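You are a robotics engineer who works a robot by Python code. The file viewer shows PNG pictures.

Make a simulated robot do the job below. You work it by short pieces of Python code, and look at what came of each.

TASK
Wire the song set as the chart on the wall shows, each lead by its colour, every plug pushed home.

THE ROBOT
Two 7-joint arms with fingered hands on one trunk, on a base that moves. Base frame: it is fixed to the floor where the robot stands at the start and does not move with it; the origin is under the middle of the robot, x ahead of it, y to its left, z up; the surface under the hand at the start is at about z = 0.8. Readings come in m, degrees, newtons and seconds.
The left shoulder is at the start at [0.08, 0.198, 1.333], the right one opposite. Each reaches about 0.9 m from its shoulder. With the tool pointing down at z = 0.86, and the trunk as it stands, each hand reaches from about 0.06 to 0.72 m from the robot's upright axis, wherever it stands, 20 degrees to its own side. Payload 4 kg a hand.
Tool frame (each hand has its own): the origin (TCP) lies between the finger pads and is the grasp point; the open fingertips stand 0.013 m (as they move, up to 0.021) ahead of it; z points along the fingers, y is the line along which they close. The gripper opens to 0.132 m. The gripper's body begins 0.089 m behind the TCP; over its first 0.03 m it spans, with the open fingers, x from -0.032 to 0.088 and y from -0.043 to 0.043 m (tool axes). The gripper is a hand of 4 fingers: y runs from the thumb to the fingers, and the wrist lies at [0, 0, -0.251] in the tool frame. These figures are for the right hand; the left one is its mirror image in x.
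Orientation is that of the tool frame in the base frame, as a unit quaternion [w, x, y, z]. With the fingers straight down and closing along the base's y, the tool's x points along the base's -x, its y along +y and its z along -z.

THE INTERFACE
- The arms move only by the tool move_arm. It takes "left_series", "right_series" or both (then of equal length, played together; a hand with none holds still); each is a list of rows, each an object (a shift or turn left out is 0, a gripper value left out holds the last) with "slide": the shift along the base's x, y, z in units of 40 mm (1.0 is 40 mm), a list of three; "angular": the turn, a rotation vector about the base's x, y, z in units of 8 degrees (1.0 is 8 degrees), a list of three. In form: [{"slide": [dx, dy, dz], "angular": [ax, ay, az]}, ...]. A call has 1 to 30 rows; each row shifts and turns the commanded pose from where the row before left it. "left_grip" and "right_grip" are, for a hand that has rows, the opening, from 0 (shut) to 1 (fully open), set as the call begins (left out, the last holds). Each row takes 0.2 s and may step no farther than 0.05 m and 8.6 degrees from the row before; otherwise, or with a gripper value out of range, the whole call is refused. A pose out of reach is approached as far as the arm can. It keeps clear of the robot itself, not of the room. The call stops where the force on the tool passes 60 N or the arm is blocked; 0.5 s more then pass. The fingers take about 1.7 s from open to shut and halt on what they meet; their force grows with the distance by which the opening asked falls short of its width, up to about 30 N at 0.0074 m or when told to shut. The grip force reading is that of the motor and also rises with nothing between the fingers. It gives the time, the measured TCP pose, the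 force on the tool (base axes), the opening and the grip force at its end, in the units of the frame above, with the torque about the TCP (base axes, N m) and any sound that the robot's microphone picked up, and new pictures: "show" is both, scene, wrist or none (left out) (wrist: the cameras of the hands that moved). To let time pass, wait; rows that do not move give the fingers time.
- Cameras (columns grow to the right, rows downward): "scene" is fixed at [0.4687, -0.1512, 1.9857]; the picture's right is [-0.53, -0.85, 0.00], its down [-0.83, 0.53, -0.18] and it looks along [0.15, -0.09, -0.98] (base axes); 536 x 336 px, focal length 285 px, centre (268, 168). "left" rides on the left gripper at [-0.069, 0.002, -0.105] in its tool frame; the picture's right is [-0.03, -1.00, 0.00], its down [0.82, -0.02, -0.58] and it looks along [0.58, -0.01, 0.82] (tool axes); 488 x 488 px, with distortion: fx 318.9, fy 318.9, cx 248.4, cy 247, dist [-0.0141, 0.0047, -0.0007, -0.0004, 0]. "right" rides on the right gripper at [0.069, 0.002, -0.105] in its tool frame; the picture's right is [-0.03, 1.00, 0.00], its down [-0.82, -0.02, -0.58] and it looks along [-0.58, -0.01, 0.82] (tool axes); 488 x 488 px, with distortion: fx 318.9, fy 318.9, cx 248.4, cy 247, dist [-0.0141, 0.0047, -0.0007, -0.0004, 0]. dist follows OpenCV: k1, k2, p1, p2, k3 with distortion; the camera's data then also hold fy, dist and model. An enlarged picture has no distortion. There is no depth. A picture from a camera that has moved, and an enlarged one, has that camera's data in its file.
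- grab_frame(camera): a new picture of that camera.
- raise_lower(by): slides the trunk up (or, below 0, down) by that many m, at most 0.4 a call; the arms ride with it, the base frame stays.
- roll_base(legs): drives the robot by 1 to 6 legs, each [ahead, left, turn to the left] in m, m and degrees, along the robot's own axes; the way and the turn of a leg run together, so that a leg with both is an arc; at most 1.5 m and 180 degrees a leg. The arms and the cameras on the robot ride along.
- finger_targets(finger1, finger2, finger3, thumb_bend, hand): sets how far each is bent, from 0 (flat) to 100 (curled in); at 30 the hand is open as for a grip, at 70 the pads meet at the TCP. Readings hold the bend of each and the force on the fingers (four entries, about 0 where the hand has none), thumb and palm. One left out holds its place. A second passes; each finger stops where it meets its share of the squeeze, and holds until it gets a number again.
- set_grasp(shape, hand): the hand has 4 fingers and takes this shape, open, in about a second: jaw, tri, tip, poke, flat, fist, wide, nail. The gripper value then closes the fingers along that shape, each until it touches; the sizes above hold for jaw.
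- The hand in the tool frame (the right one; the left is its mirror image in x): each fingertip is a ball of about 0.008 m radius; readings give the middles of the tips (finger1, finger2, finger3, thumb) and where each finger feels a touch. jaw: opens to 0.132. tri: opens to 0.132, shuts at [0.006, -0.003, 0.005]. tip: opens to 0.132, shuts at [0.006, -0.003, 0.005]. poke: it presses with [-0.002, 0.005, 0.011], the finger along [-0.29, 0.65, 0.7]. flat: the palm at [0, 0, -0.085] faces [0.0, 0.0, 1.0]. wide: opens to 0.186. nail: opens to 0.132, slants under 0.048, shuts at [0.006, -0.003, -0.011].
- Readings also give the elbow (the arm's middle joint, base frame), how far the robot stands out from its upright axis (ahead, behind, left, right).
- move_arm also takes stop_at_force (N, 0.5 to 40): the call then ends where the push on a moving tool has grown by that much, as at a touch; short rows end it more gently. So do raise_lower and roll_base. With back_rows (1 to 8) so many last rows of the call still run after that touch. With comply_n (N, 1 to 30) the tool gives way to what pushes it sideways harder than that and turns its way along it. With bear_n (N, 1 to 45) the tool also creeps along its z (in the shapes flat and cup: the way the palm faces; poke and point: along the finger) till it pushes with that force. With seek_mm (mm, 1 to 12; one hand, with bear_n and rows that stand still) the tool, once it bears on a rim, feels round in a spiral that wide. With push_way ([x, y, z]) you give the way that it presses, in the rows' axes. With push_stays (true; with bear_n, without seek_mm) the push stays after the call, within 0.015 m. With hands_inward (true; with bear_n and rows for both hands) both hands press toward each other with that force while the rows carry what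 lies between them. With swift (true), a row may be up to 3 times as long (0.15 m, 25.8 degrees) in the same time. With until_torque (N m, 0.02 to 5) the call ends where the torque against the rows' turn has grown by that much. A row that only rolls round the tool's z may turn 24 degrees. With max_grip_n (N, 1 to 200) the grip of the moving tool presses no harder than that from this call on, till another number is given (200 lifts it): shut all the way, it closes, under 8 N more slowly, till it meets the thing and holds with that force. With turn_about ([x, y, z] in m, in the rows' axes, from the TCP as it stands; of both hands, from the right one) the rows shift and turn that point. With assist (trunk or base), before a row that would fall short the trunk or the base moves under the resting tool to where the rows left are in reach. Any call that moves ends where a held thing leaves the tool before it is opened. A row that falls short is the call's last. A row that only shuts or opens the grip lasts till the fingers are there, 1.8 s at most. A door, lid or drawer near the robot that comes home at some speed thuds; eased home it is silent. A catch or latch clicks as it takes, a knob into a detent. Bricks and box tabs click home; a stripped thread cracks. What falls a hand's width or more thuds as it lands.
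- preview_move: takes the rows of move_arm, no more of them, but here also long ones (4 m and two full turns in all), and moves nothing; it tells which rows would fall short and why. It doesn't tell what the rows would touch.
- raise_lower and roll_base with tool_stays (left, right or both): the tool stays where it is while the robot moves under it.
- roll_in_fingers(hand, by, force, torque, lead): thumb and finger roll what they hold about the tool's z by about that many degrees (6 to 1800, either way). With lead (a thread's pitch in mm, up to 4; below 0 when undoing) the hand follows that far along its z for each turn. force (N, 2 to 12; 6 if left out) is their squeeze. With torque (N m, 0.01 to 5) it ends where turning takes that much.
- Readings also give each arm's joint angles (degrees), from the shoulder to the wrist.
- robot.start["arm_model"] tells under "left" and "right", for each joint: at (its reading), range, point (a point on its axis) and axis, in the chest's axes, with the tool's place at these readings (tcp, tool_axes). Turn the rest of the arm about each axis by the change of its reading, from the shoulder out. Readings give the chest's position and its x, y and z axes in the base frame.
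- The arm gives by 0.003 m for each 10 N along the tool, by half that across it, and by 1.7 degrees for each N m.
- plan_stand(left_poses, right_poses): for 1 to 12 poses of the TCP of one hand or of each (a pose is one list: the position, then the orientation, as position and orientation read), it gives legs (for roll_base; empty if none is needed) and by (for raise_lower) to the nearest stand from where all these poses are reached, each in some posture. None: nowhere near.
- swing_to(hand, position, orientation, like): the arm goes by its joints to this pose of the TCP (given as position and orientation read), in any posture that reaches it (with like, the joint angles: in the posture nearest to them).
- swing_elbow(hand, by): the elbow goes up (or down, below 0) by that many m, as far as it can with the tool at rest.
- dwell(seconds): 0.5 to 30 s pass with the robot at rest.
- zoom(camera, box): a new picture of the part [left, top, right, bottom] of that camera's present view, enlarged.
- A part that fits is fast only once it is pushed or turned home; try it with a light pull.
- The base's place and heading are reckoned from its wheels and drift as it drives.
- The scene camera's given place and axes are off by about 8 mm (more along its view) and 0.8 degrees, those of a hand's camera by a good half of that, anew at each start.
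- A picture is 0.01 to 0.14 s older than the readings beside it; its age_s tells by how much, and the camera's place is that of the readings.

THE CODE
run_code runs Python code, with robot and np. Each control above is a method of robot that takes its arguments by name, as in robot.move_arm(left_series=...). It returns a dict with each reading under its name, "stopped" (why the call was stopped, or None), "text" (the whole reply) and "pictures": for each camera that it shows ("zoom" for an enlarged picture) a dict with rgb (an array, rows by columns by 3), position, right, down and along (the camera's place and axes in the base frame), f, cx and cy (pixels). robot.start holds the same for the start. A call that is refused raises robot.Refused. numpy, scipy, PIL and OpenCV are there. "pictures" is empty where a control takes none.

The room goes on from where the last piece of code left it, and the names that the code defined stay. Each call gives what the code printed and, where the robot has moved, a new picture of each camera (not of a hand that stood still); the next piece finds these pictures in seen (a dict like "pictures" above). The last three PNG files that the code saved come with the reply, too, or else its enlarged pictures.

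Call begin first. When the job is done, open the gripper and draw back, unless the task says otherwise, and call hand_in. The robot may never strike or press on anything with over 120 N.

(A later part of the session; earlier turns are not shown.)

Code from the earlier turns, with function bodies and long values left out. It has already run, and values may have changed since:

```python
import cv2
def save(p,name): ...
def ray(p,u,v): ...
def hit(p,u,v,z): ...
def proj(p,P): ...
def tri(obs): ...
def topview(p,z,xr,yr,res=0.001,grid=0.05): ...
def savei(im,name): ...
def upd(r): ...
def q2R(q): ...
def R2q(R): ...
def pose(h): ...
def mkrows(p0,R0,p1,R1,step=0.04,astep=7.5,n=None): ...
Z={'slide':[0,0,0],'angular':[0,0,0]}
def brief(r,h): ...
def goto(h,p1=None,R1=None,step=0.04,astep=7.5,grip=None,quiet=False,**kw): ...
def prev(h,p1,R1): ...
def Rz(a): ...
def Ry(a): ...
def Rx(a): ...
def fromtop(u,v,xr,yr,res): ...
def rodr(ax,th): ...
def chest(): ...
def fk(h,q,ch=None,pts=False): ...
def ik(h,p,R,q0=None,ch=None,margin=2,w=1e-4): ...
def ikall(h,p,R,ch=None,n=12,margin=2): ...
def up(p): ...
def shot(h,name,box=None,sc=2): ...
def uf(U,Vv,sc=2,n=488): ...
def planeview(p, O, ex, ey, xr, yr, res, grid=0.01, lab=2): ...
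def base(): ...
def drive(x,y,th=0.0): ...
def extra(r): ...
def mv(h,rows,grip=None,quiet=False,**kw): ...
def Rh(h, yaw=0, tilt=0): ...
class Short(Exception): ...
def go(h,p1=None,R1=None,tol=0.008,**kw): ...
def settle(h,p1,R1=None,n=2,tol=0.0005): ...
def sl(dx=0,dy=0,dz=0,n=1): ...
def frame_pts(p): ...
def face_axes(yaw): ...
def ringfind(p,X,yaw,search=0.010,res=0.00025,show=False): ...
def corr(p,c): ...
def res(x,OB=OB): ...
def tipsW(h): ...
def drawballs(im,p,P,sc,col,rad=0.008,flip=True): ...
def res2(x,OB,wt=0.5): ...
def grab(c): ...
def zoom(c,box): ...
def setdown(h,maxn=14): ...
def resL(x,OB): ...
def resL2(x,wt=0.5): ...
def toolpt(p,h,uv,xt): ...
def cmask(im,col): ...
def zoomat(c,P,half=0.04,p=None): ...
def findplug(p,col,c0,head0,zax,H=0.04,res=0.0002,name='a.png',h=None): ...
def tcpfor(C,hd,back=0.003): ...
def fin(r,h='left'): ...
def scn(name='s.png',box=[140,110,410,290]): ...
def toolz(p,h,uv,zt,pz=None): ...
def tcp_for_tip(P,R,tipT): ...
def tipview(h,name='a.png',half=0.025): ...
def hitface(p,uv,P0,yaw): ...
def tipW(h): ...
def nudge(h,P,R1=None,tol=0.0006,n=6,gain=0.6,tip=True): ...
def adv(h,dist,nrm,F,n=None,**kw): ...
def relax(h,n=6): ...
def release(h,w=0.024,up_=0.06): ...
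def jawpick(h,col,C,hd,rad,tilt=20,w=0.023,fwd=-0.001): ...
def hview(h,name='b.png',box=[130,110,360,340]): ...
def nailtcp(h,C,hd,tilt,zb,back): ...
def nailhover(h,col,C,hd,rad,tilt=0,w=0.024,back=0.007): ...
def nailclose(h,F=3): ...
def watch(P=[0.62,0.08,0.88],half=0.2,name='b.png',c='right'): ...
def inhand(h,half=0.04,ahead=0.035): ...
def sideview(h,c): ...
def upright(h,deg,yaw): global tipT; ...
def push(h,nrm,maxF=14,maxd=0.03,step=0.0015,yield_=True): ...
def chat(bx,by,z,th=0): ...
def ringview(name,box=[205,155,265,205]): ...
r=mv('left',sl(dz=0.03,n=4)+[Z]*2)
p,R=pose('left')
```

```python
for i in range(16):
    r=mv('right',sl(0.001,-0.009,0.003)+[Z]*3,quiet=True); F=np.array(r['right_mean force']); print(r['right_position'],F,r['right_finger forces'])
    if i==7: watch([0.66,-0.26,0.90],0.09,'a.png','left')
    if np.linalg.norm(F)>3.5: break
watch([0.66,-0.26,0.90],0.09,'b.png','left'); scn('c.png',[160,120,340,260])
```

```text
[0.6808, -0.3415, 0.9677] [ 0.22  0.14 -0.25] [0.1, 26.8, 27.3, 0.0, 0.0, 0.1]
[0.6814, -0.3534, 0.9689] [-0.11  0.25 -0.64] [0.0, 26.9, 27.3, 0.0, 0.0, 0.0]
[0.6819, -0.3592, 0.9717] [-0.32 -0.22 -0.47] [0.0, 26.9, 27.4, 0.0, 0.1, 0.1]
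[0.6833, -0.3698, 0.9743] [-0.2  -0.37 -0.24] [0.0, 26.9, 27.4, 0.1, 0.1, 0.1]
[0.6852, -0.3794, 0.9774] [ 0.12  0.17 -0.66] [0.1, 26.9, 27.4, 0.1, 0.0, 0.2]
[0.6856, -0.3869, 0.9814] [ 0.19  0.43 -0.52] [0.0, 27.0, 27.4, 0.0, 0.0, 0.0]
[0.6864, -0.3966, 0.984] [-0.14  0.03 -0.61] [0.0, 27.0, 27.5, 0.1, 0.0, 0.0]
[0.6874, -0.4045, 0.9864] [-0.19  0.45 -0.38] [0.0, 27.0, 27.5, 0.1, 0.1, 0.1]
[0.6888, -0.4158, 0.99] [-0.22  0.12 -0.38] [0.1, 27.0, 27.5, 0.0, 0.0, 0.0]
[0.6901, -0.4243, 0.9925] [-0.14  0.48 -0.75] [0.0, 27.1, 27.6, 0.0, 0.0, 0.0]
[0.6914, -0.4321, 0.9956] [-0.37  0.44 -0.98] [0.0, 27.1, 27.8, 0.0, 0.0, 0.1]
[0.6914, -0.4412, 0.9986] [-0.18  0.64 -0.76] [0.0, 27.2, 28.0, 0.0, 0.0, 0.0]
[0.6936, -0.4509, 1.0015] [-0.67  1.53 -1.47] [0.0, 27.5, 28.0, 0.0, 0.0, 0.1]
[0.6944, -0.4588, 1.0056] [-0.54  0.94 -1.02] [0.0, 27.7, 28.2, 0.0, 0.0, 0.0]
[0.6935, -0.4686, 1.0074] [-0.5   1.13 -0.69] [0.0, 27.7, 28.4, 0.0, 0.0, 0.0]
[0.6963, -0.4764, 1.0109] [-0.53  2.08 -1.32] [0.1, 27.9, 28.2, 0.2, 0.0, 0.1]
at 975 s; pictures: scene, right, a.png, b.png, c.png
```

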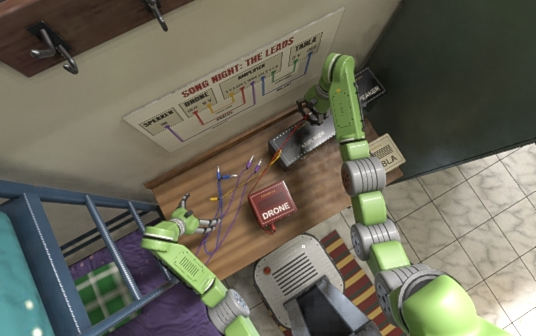

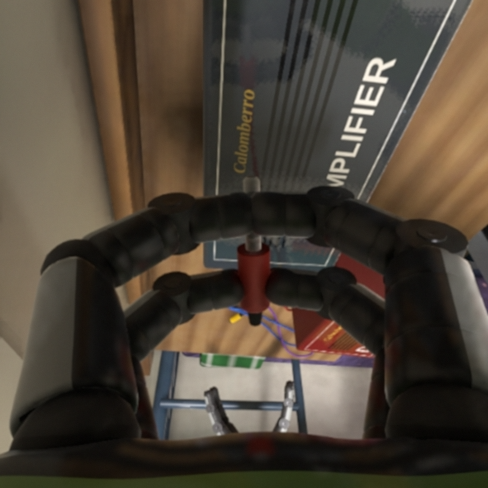

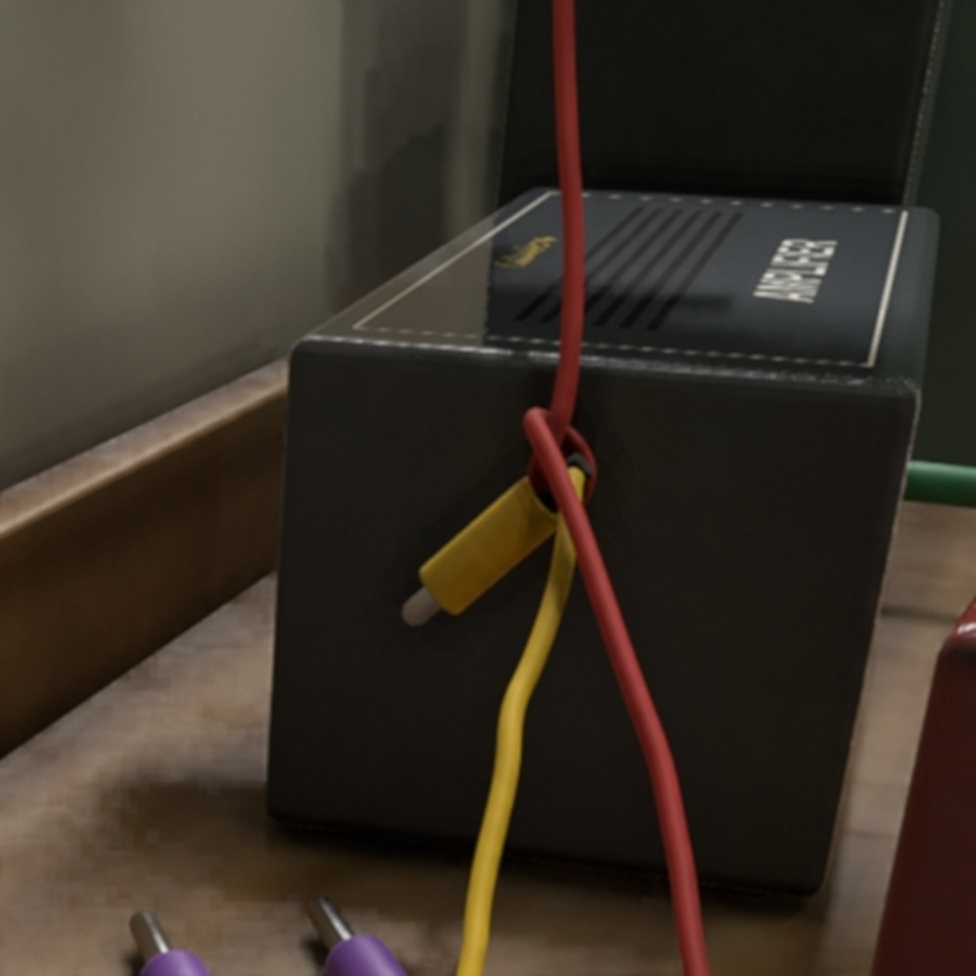

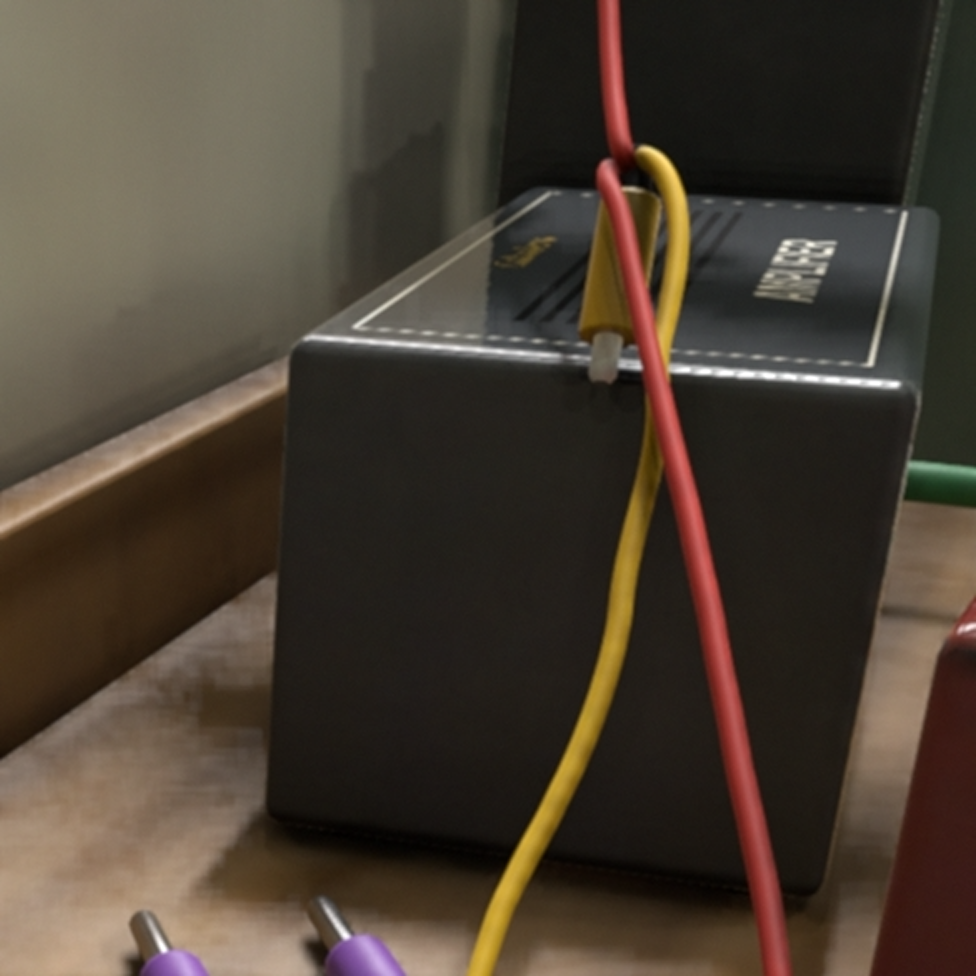

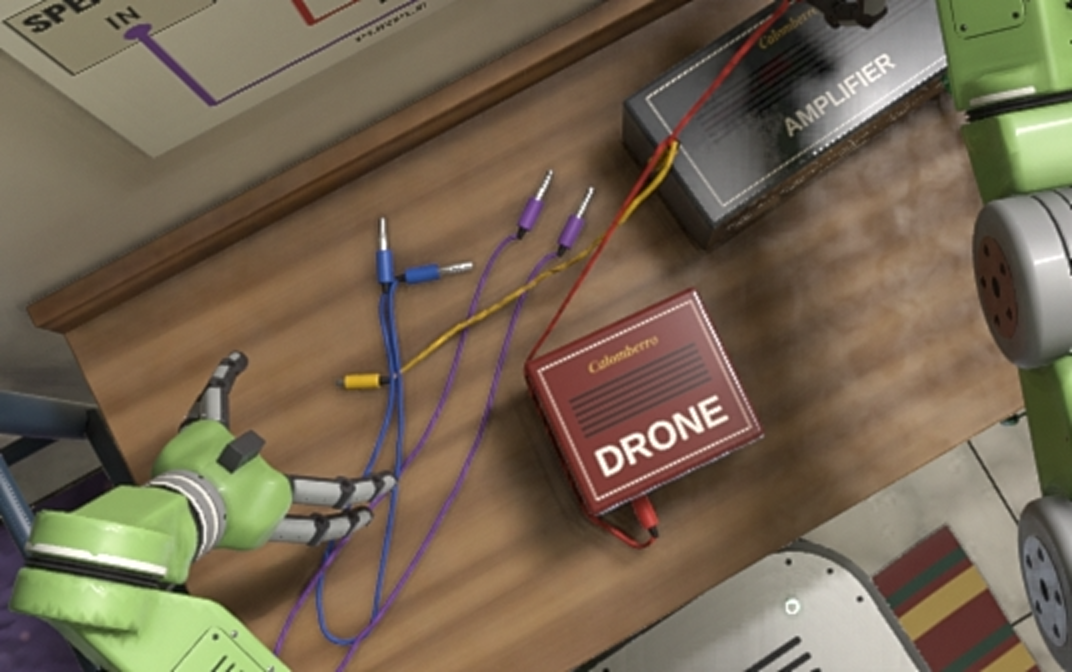

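```python
zl=watch([0.66,-0.30,0.95],0.04,'a.png','left'); ringview('b.png',[255,140,295,170])
zs=zoom('scene',[255,140,295,170])
```

```text
at 980 s; pictures: a.png, b.png
```

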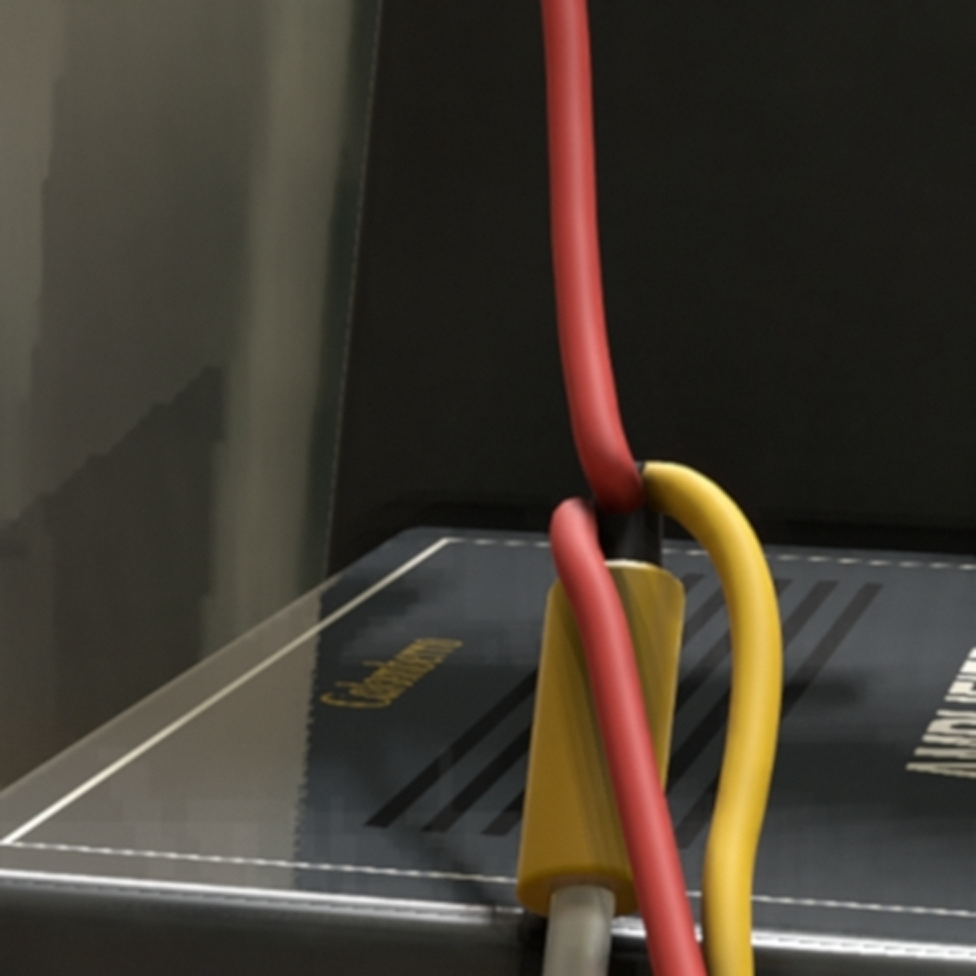

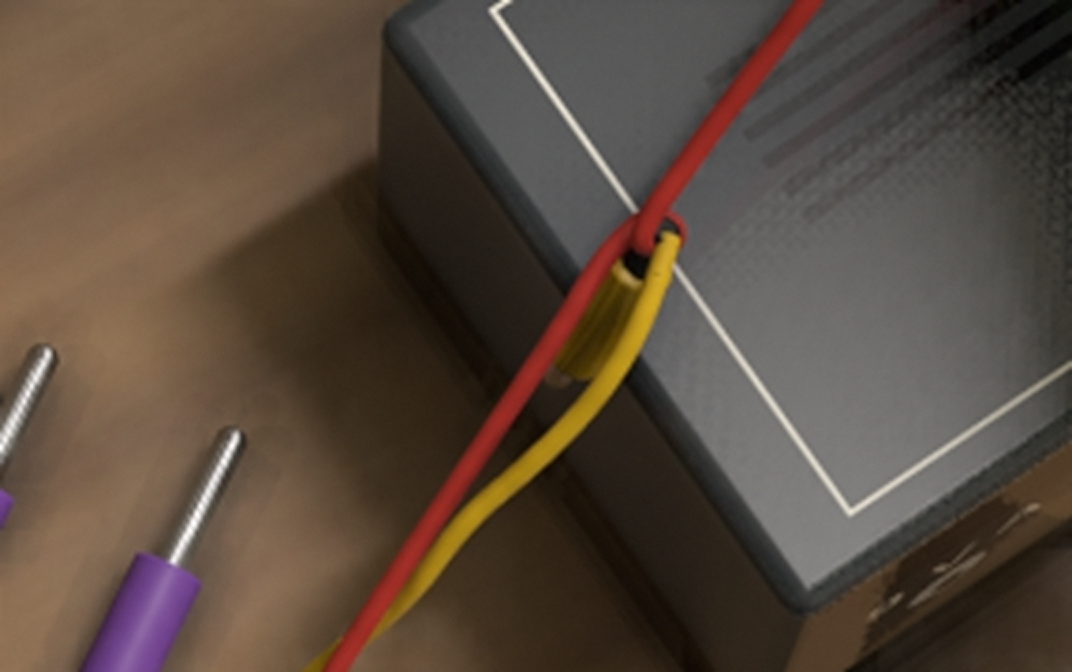

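```python
d0=zoom('scene',[240,170,310,240])['rgb'].astype(np.float32).mean(2)
def droneshift():
    d1=zoom('scene',[240,170,310,240])['rgb'].astype(np.float32).mean(2)
    return np.round(cv2.phaseCorrelate(d0,d1)[0],2)
for i in range(8):
    r=mv('right',sl(0.0005,-0.004,0.0015)+[Z]*4,quiet=True); F=np.array(r['right_mean force']); print(r['right_position'],F,r['right_finger forces'],droneshift())
    if np.linalg.norm(F)>4.5: break
zl=watch([0.665,-0.32,0.95],0.05,'a.png','left'); ringview('b.png',[255,135,301,170])
```

```text
[0.6969, -0.4815, 1.0124] [-0.83  1.27 -1.35] [0.0, 28.0, 28.2, 0.0, 0.0, 0.0] [0.16 0.05]
[0.6982, -0.4857, 1.0134] [-0.17  0.85 -0.86] [0.1, 27.9, 28.2, 0.1, 0.0, 0.0] [0.06 0.08]
[0.6976, -0.491, 1.0147] [-0.5   1.46 -0.76] [0.0, 28.1, 28.4, 0.0, 0.0, 0.0] [0.06 0.09]
[0.6981, -0.4932, 1.0165] [-0.68  1.8  -0.82] [0.0, 28.1, 28.1, 0.0, 0.0, 0.1] [0.06 0.08]
[0.698, -0.4977, 1.0189] [-0.95  1.9  -1.25] [0.0, 27.9, 27.9, 0.0, 0.0, 0.0] [0.07 0.07]
[0.6987, -0.5023, 1.0198] [-0.84  2.04 -1.18] [0.0, 28.2, 27.8, 0.1, 0.1, 0.0] [0.07 0.09]
[0.7003, -0.5054, 1.0201] [-1.01  2.76 -1.15] [0.0, 28.2, 28.0, 0.0, 0.0, 0.1] [0.06 0.09]
[0.7003, -0.5086, 1.0223] [-0.81  2.99 -1.43] [0.1, 28.1, 27.5, 0.1, 0.1, 0.0] [0.06 0.12]
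at 1000 s; pictures: scene, right, a.png, b.png
```

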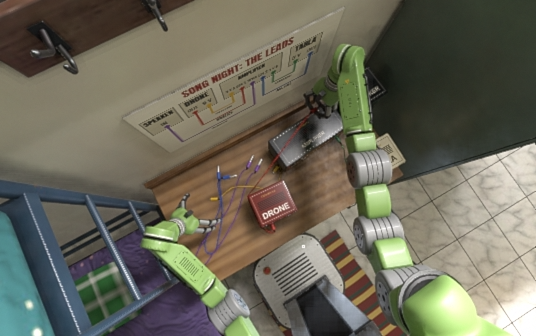

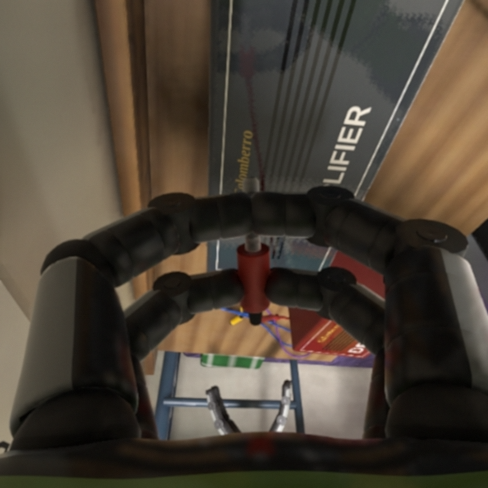

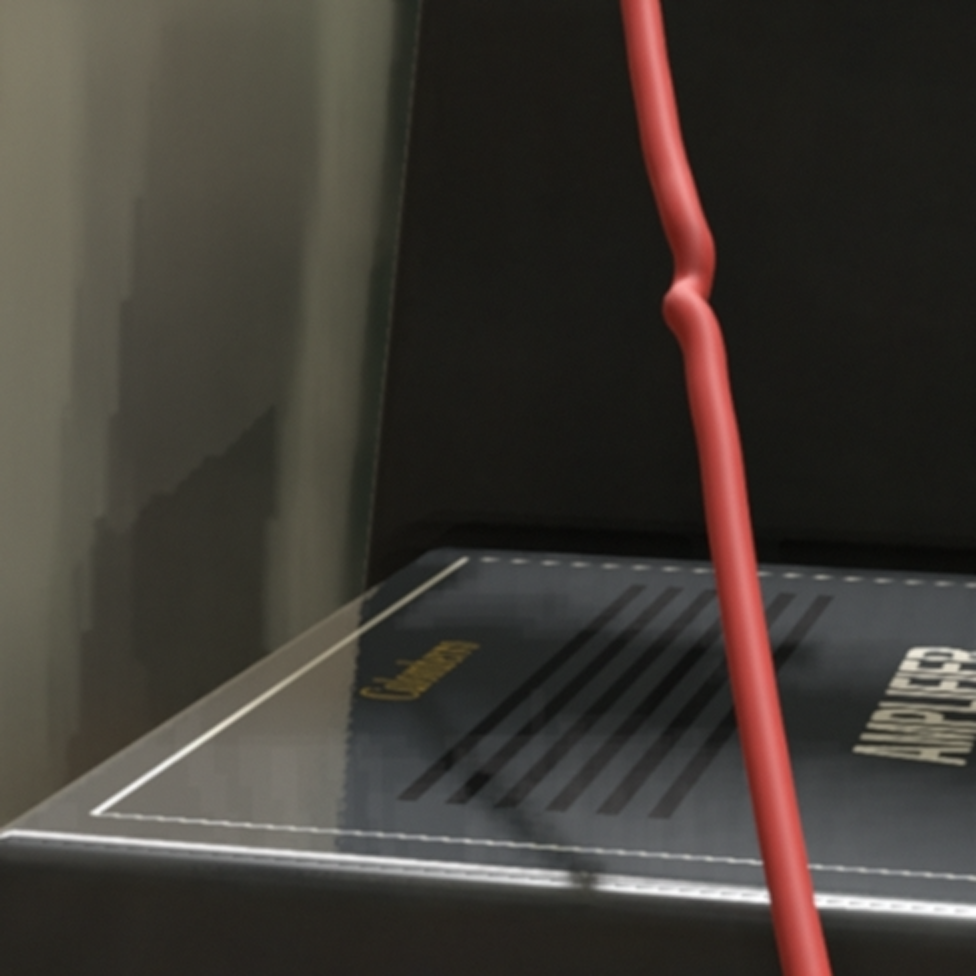

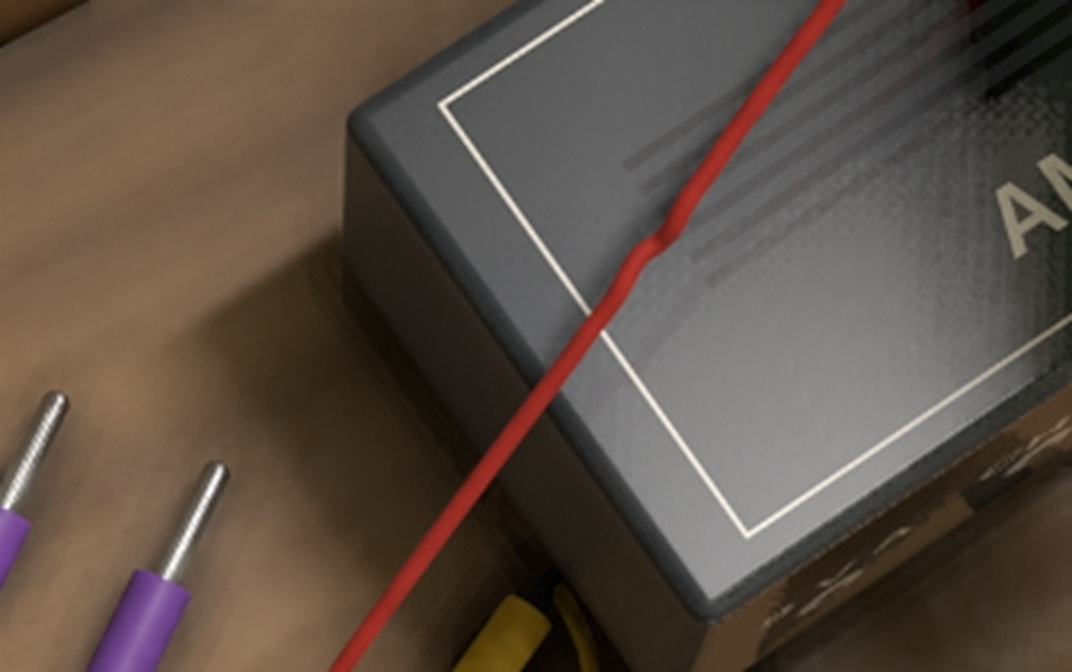

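```python
r=mv('right',sl(-0.005,0.03,0.0,n=3)+[Z]*3); print(r['right_mean force'])
z=scn('a.png',[160,120,340,260]); shot('left','b.png')
savei(topview(z,0.805,(0.32,0.82),(-0.50,0.22),0.0007,0.05),'c.png')
```

```text
right pos [ 0.6947 -0.4802  1.0235] F [-0.4, 0.1, -1.0] T [-0.01, -0.02, 0.02] w 0.0012 gf 30.3 J [22.1, 42.3, 46.4, 14.3, 137.4, 143.3, -84.4] stopped: None
[-0.23, -0.12, -0.16]
at 1007 s; pictures: scene, right, a.png, b.png, c.png
```

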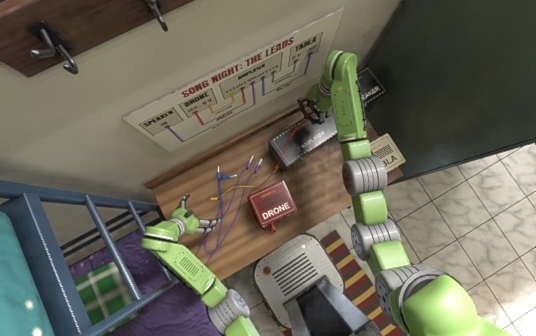

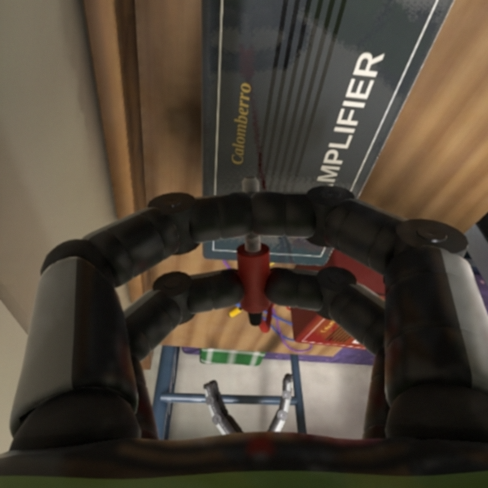

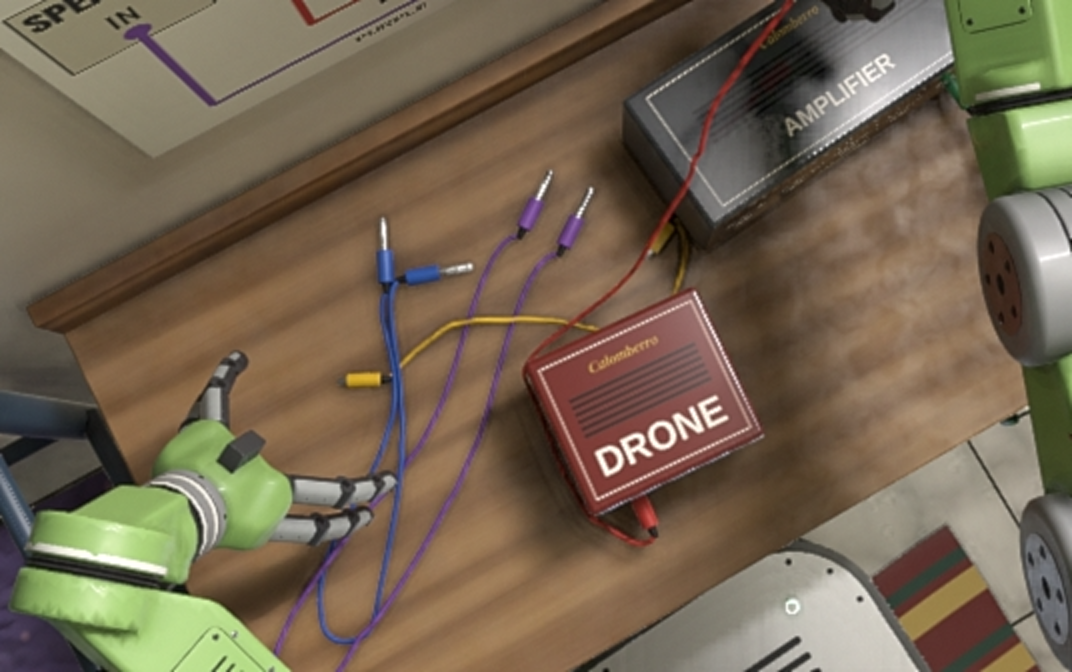

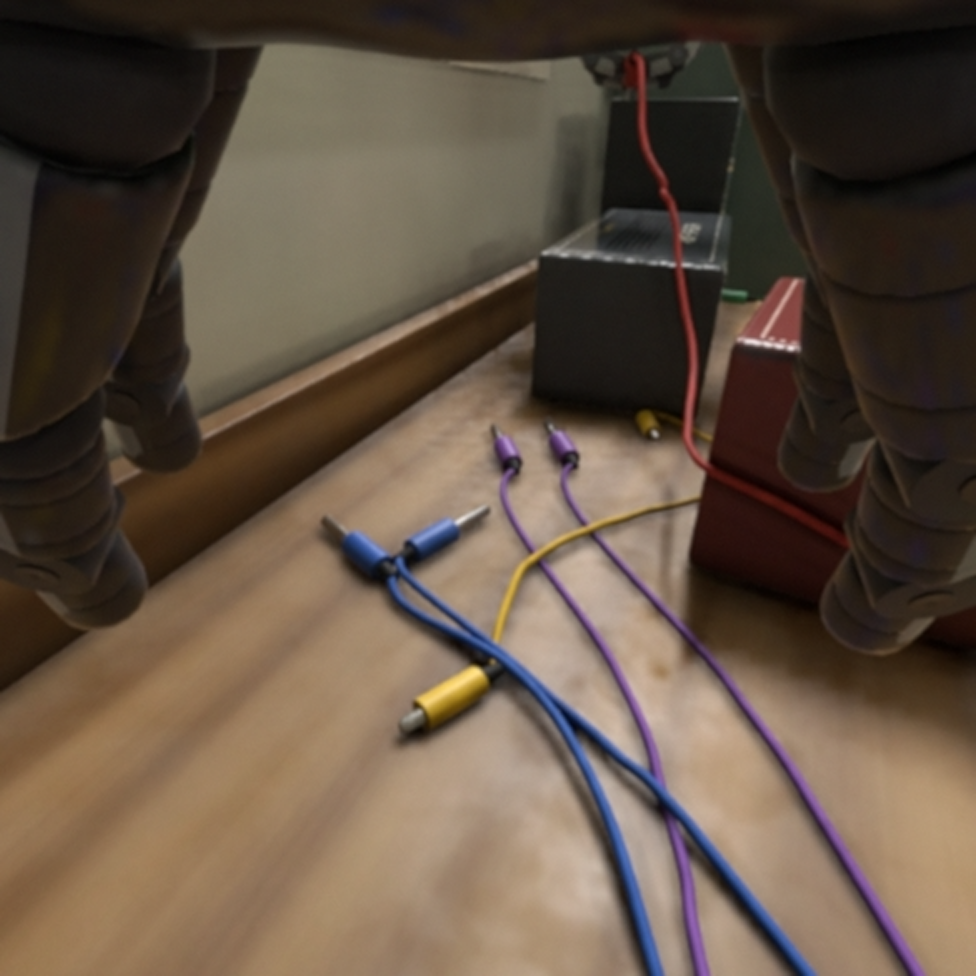

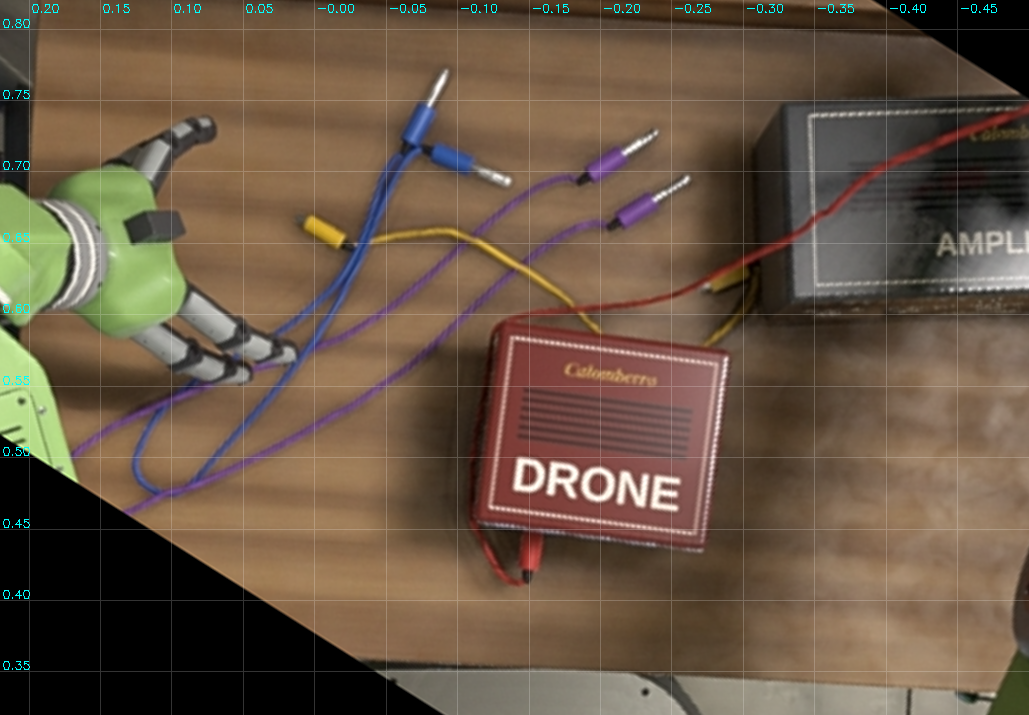

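```python
go('left',[0.62,0.0,0.97],Rh('left',-75,40),tol=0.02)
pT,RT=pose('right')
z=zoomat('left',pT+RT.apply([0,0,-0.03]),0.09)
savei(planeview(z,pT+RT.apply([-0.018,0,-0.011]),RT.apply([0,-1,0]),RT.apply([0,0,-1]),(-0.08,0.08),(-0.02,0.09),0.00016,0.01,1),'a.png')
print(RT.inv().apply(z['position']-pT))
```

```text
left pos [0.6193 0.0029 0.9687] F [-0.3, 0.3, 0.9] T [-0.02, -0.01, 0.0] w 0.131 gf 0.3 J [11.9, 2.4, 41.5, 77.8, 164.8, 146.5, -35.5] stopped: None
   err mm [-0.7  2.9 -1.3] deg 0.2
[-5.81912574e-01  1.85622119e-04  1.74334371e-01]
at 1013 s; pictures: scene, left, a.png
```

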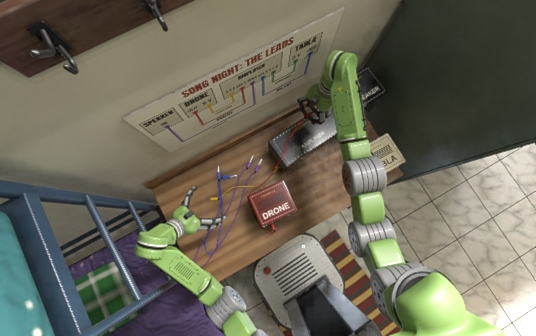

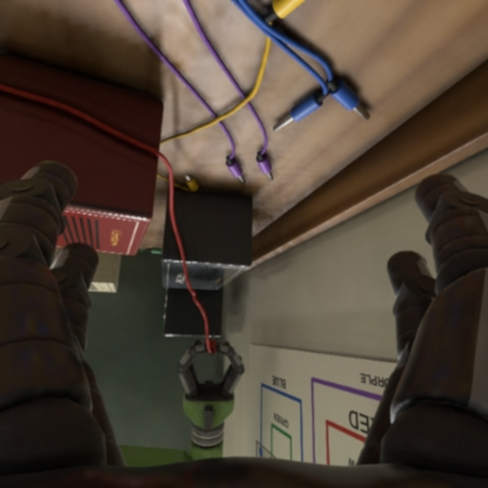

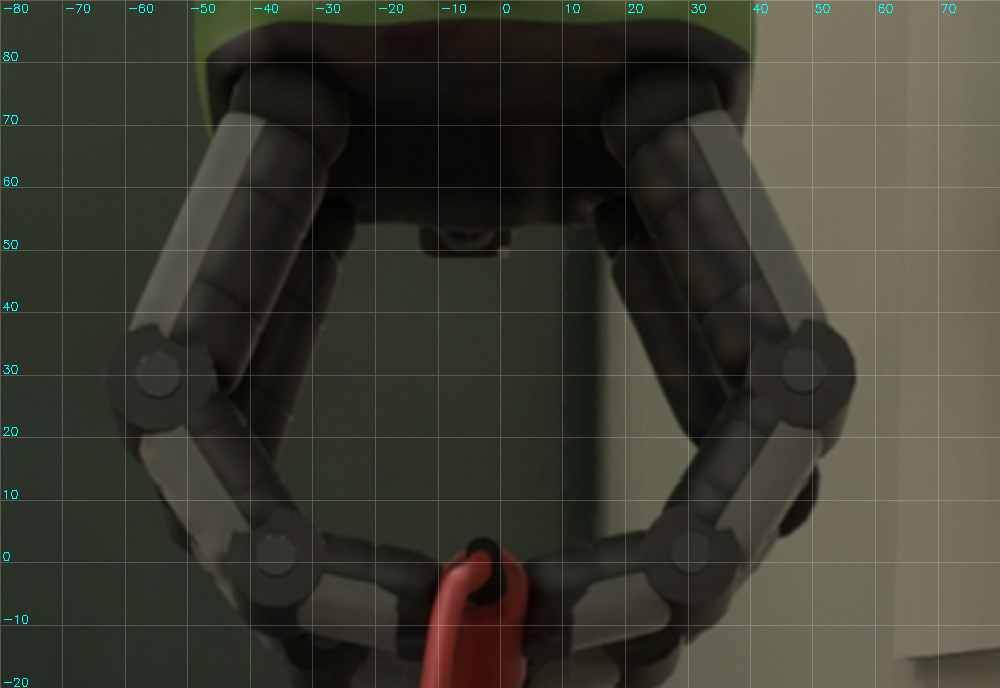

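```python
go('left',[0.62,0.0,0.96],Rh('left',-30,10),tol=0.02,quiet=True)
go('left',[0.635,-0.02,0.93],Rh('left',40,0),tol=0.02)
p=grab('left'); savei(topview(p,0.806,(0.56,0.78),(-0.14,0.08),0.00025,0.02),'c.png')
C,hd=nailhover('left','yellow',np.array([0.659,-0.007,0.807]),60,0.0058,0,0.022,0.005)
```

```text
left pos [ 0.6347 -0.0185  0.9301] F [0.3, -0.4, 0.0] T [0.0, 0.01, -0.01] w 0.131 gf 0.1 J [-10.6, 12.3, 40.1, 62.5, 115.4, 153.1, 75.9] stopped: None
   err mm [-0.3  1.5  0.1] deg 0.21
plug centre [ 0.6542 -0.0098  0.8068] heading 59.9 len 29.6 width 11.9
  nudged [ 0.6427 -0.0296  0.8148] err [0.1 0.1 0.8] ang 0.11 n 1 F [-0.4, -0.2, -0.1]
at 1032 s; pictures: scene, left, c.png, a.png, b.png
```

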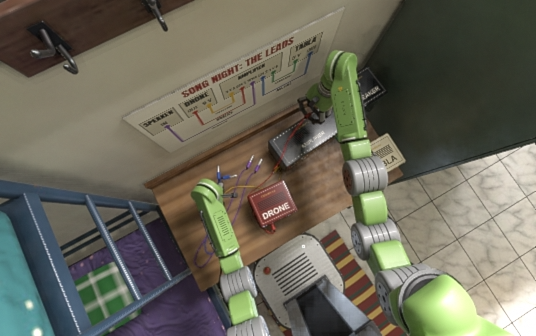

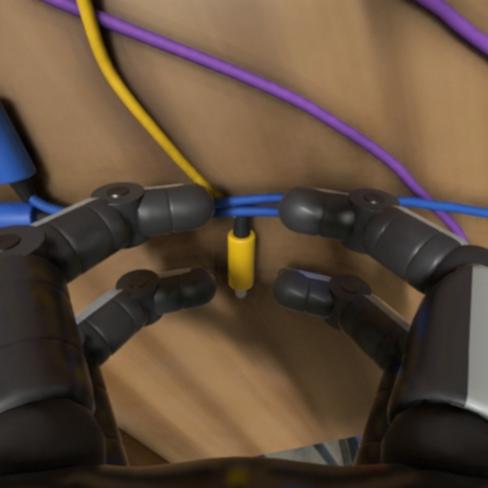

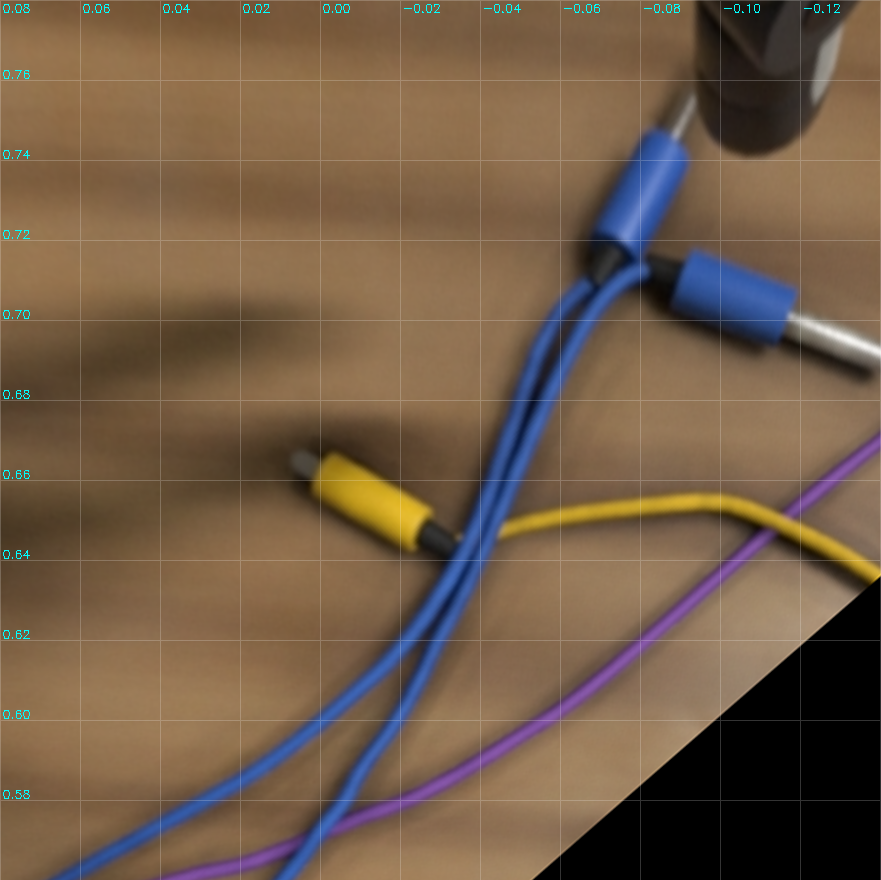

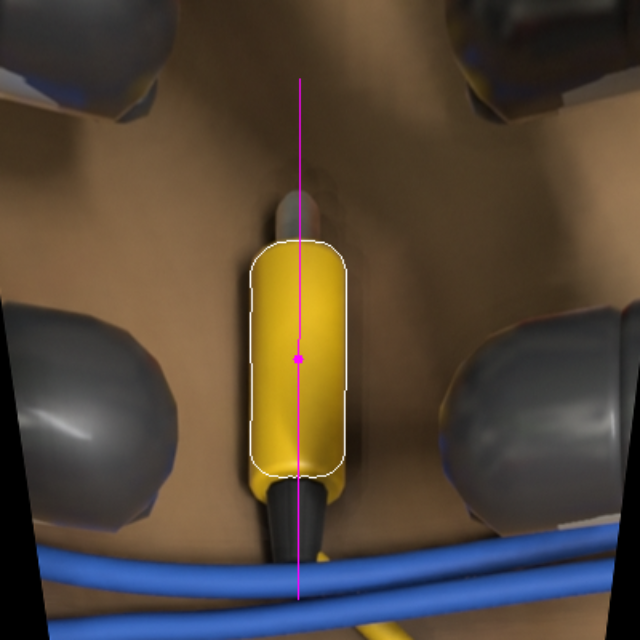

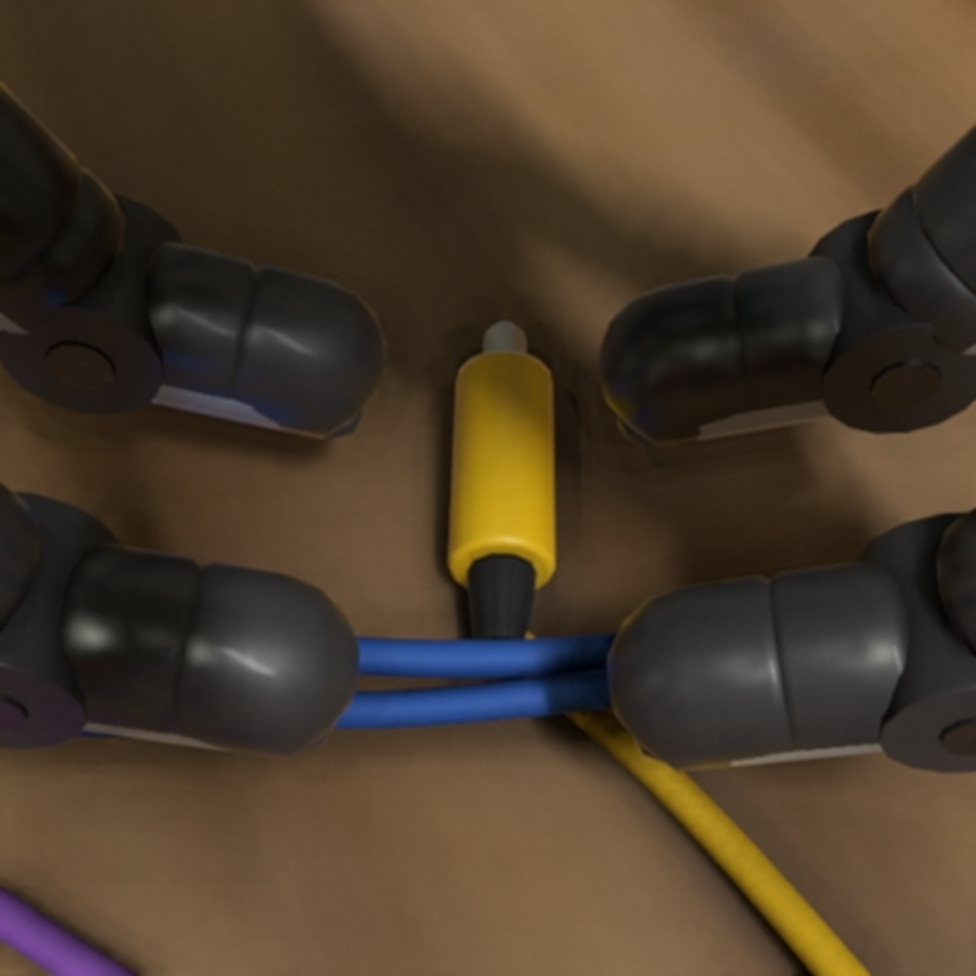

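```python
nailclose('left',3)
```

```text
!! stopped in row 10 (left hand): the force on the tool changed by as much as was asked; the commanded pose now lies on the row's line, as far along as the tool got
  left pos [ 0.6425 -0.0297  0.8   ] F [1.7, -0.9, 2.3] T [-0.05, -0.01, 0.02] w 0.0223 gf 0.1 J [-11.6, 22.4, 9.9, 65.5, 139.0, 120.4, 120.2] stopped: None
   mean [1.13, 0.19, 2.58] ff [0.0, 0.0, 0.1, 0.1, 0.1, 0.0] tips [[-0.0183, 0.0202, -0.0107], [0.0177, 0.019, -0.0113], [0.0181, -0.0191, -0.0111], [-0.018, -0.0192, -0.0108]]
   mean [1.37, -0.56, 2.88] ff [0.0, 5.2, 5.8, 0.0, 0.1, 0.0] tips [[-0.0176, 0.0103, -0.0113], [0.0177, 0.0118, -0.0102], [0.0183, -0.0113, -0.011], [-0.0177, -0.002, -0.0122]]
  left pos [ 0.6407 -0.0288  0.7988] F [-0.9, 1.5, 3.3] T [-0.06, -0.02, -0.04] w 0.0001 gf 29.7 J [-11.6, 22.6, 9.7, 65.2, 139.2, 120.0, 120.5] stopped: None
   mean [0.25, 1.03, 2.77] ff [0.0, 26.5, 28.1, 0.1, 0.0, 0.0] tips [[-0.0176, 0.0079, -0.0124], [0.0176, 0.0086, -0.0116], [0.0171, -0.0109, -0.0113], [-0.0185, -0.0016, -0.0117]]
  left pos [ 0.6412 -0.0294  0.8145] F [0.4, 0.0, 0.4] T [0.01, 0.02, 0.02] w 0.0001 gf 30.1 J [-11.7, 21.7, 11.7, 66.7, 136.7, 124.0, 118.1] stopped: None
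   mean [-0.08, 0.15, 0.03] ff [0.0, 27.9, 28.7, 0.1, 0.0, 0.0] tips [[-0.0176, 0.0079, -0.0124], [0.0188, 0.0101, -0.0108], [0.0171, -0.0109, -0.0113], [-0.0185, -0.0016, -0.0117]]
at 1048 s; pictures: scene, left, a.png, b.png
```

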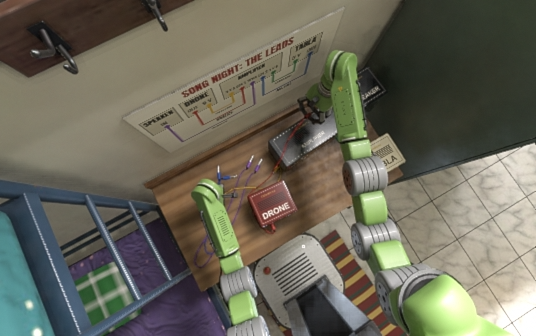

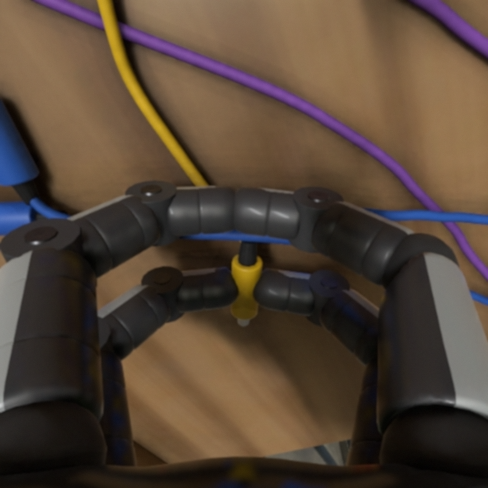

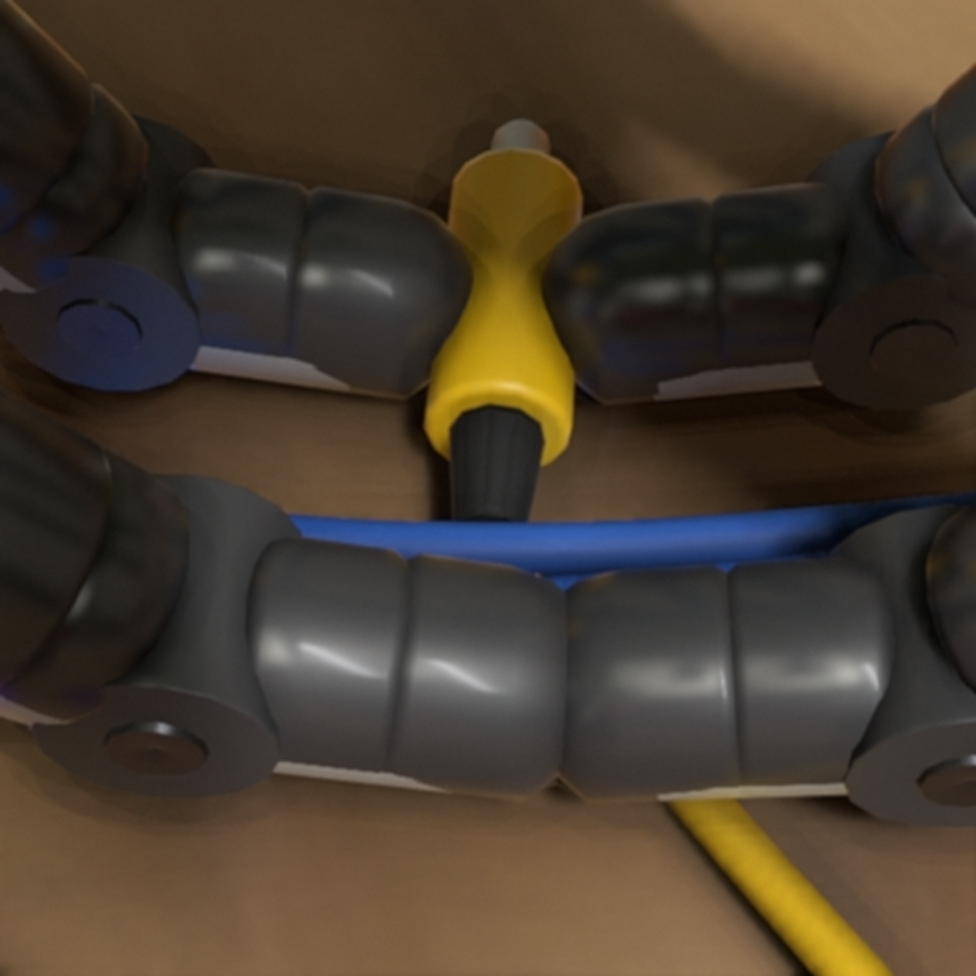

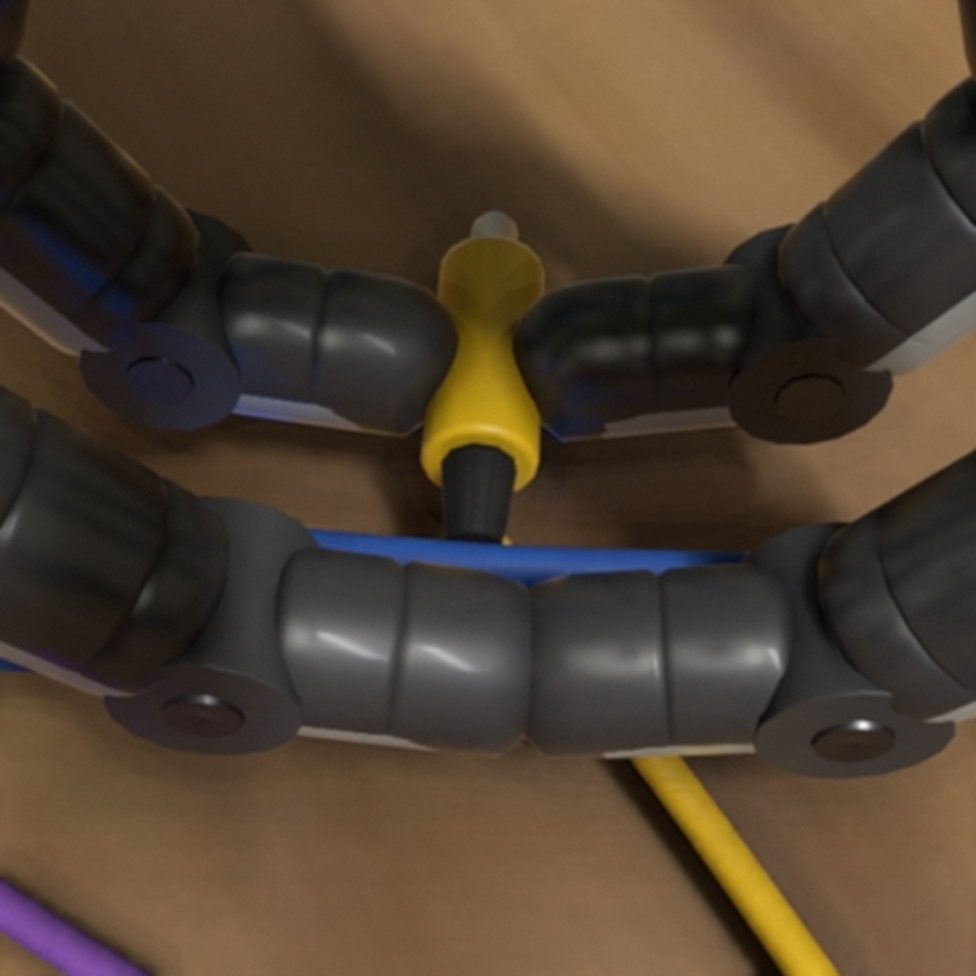

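```python
r=go('left',[0.645,0.02,0.845],None,step=0.01); fin(r)
hview('left','a.png',[60,0,428,368])
r=go('left',[0.65,0.09,0.89],Rh('left',65,0),step=0.012); fin(r)
hview('left','b.png',[60,0,428,368]); scn('c.png',[160,120,340,260])
```

```text
left pos [0.6449 0.0198 0.843 ] F [-0.4, 0.3, 0.3] T [-0.02, -0.02, 0.06] w 0.0001 gf 29.6 J [-5.9, 19.3, 16.7, 69.1, 131.5, 132.4, 107.1] stopped: None
   err mm [-0.1 -0.2 -2. ] deg 0.16
   mean None ff [0.1, 28.2, 28.7, 0.0, 0.0, 0.0] tips [[-0.0176, 0.0079, -0.0124], [0.0188, 0.0101, -0.0108], [0.0171, -0.0109, -0.0113], [-0.0185, -0.0016, -0.0117]]
  left pos [0.6505 0.0899 0.8924] F [-1.0, 0.0, 0.2] T [-0.01, 0.0, -0.02] w 0.0001 gf 30.0 J [2.4, 18.3, 24.3, 68.7, 123.1, 144.2, 95.1] stopped: None
   err mm [ 0.5 -0.1  2.4] deg 0.23
   mean None ff [0.1, 28.4, 28.7, 0.0, 0.0, 0.0] tips [[-0.0176, 0.0079, -0.0124], [0.0188, 0.0101, -0.0108], [0.0171, -0.0109, -0.0113], [-0.0185, -0.0016, -0.0117]]
at 1058 s; pictures: scene, left, a.png, b.png, c.png
```

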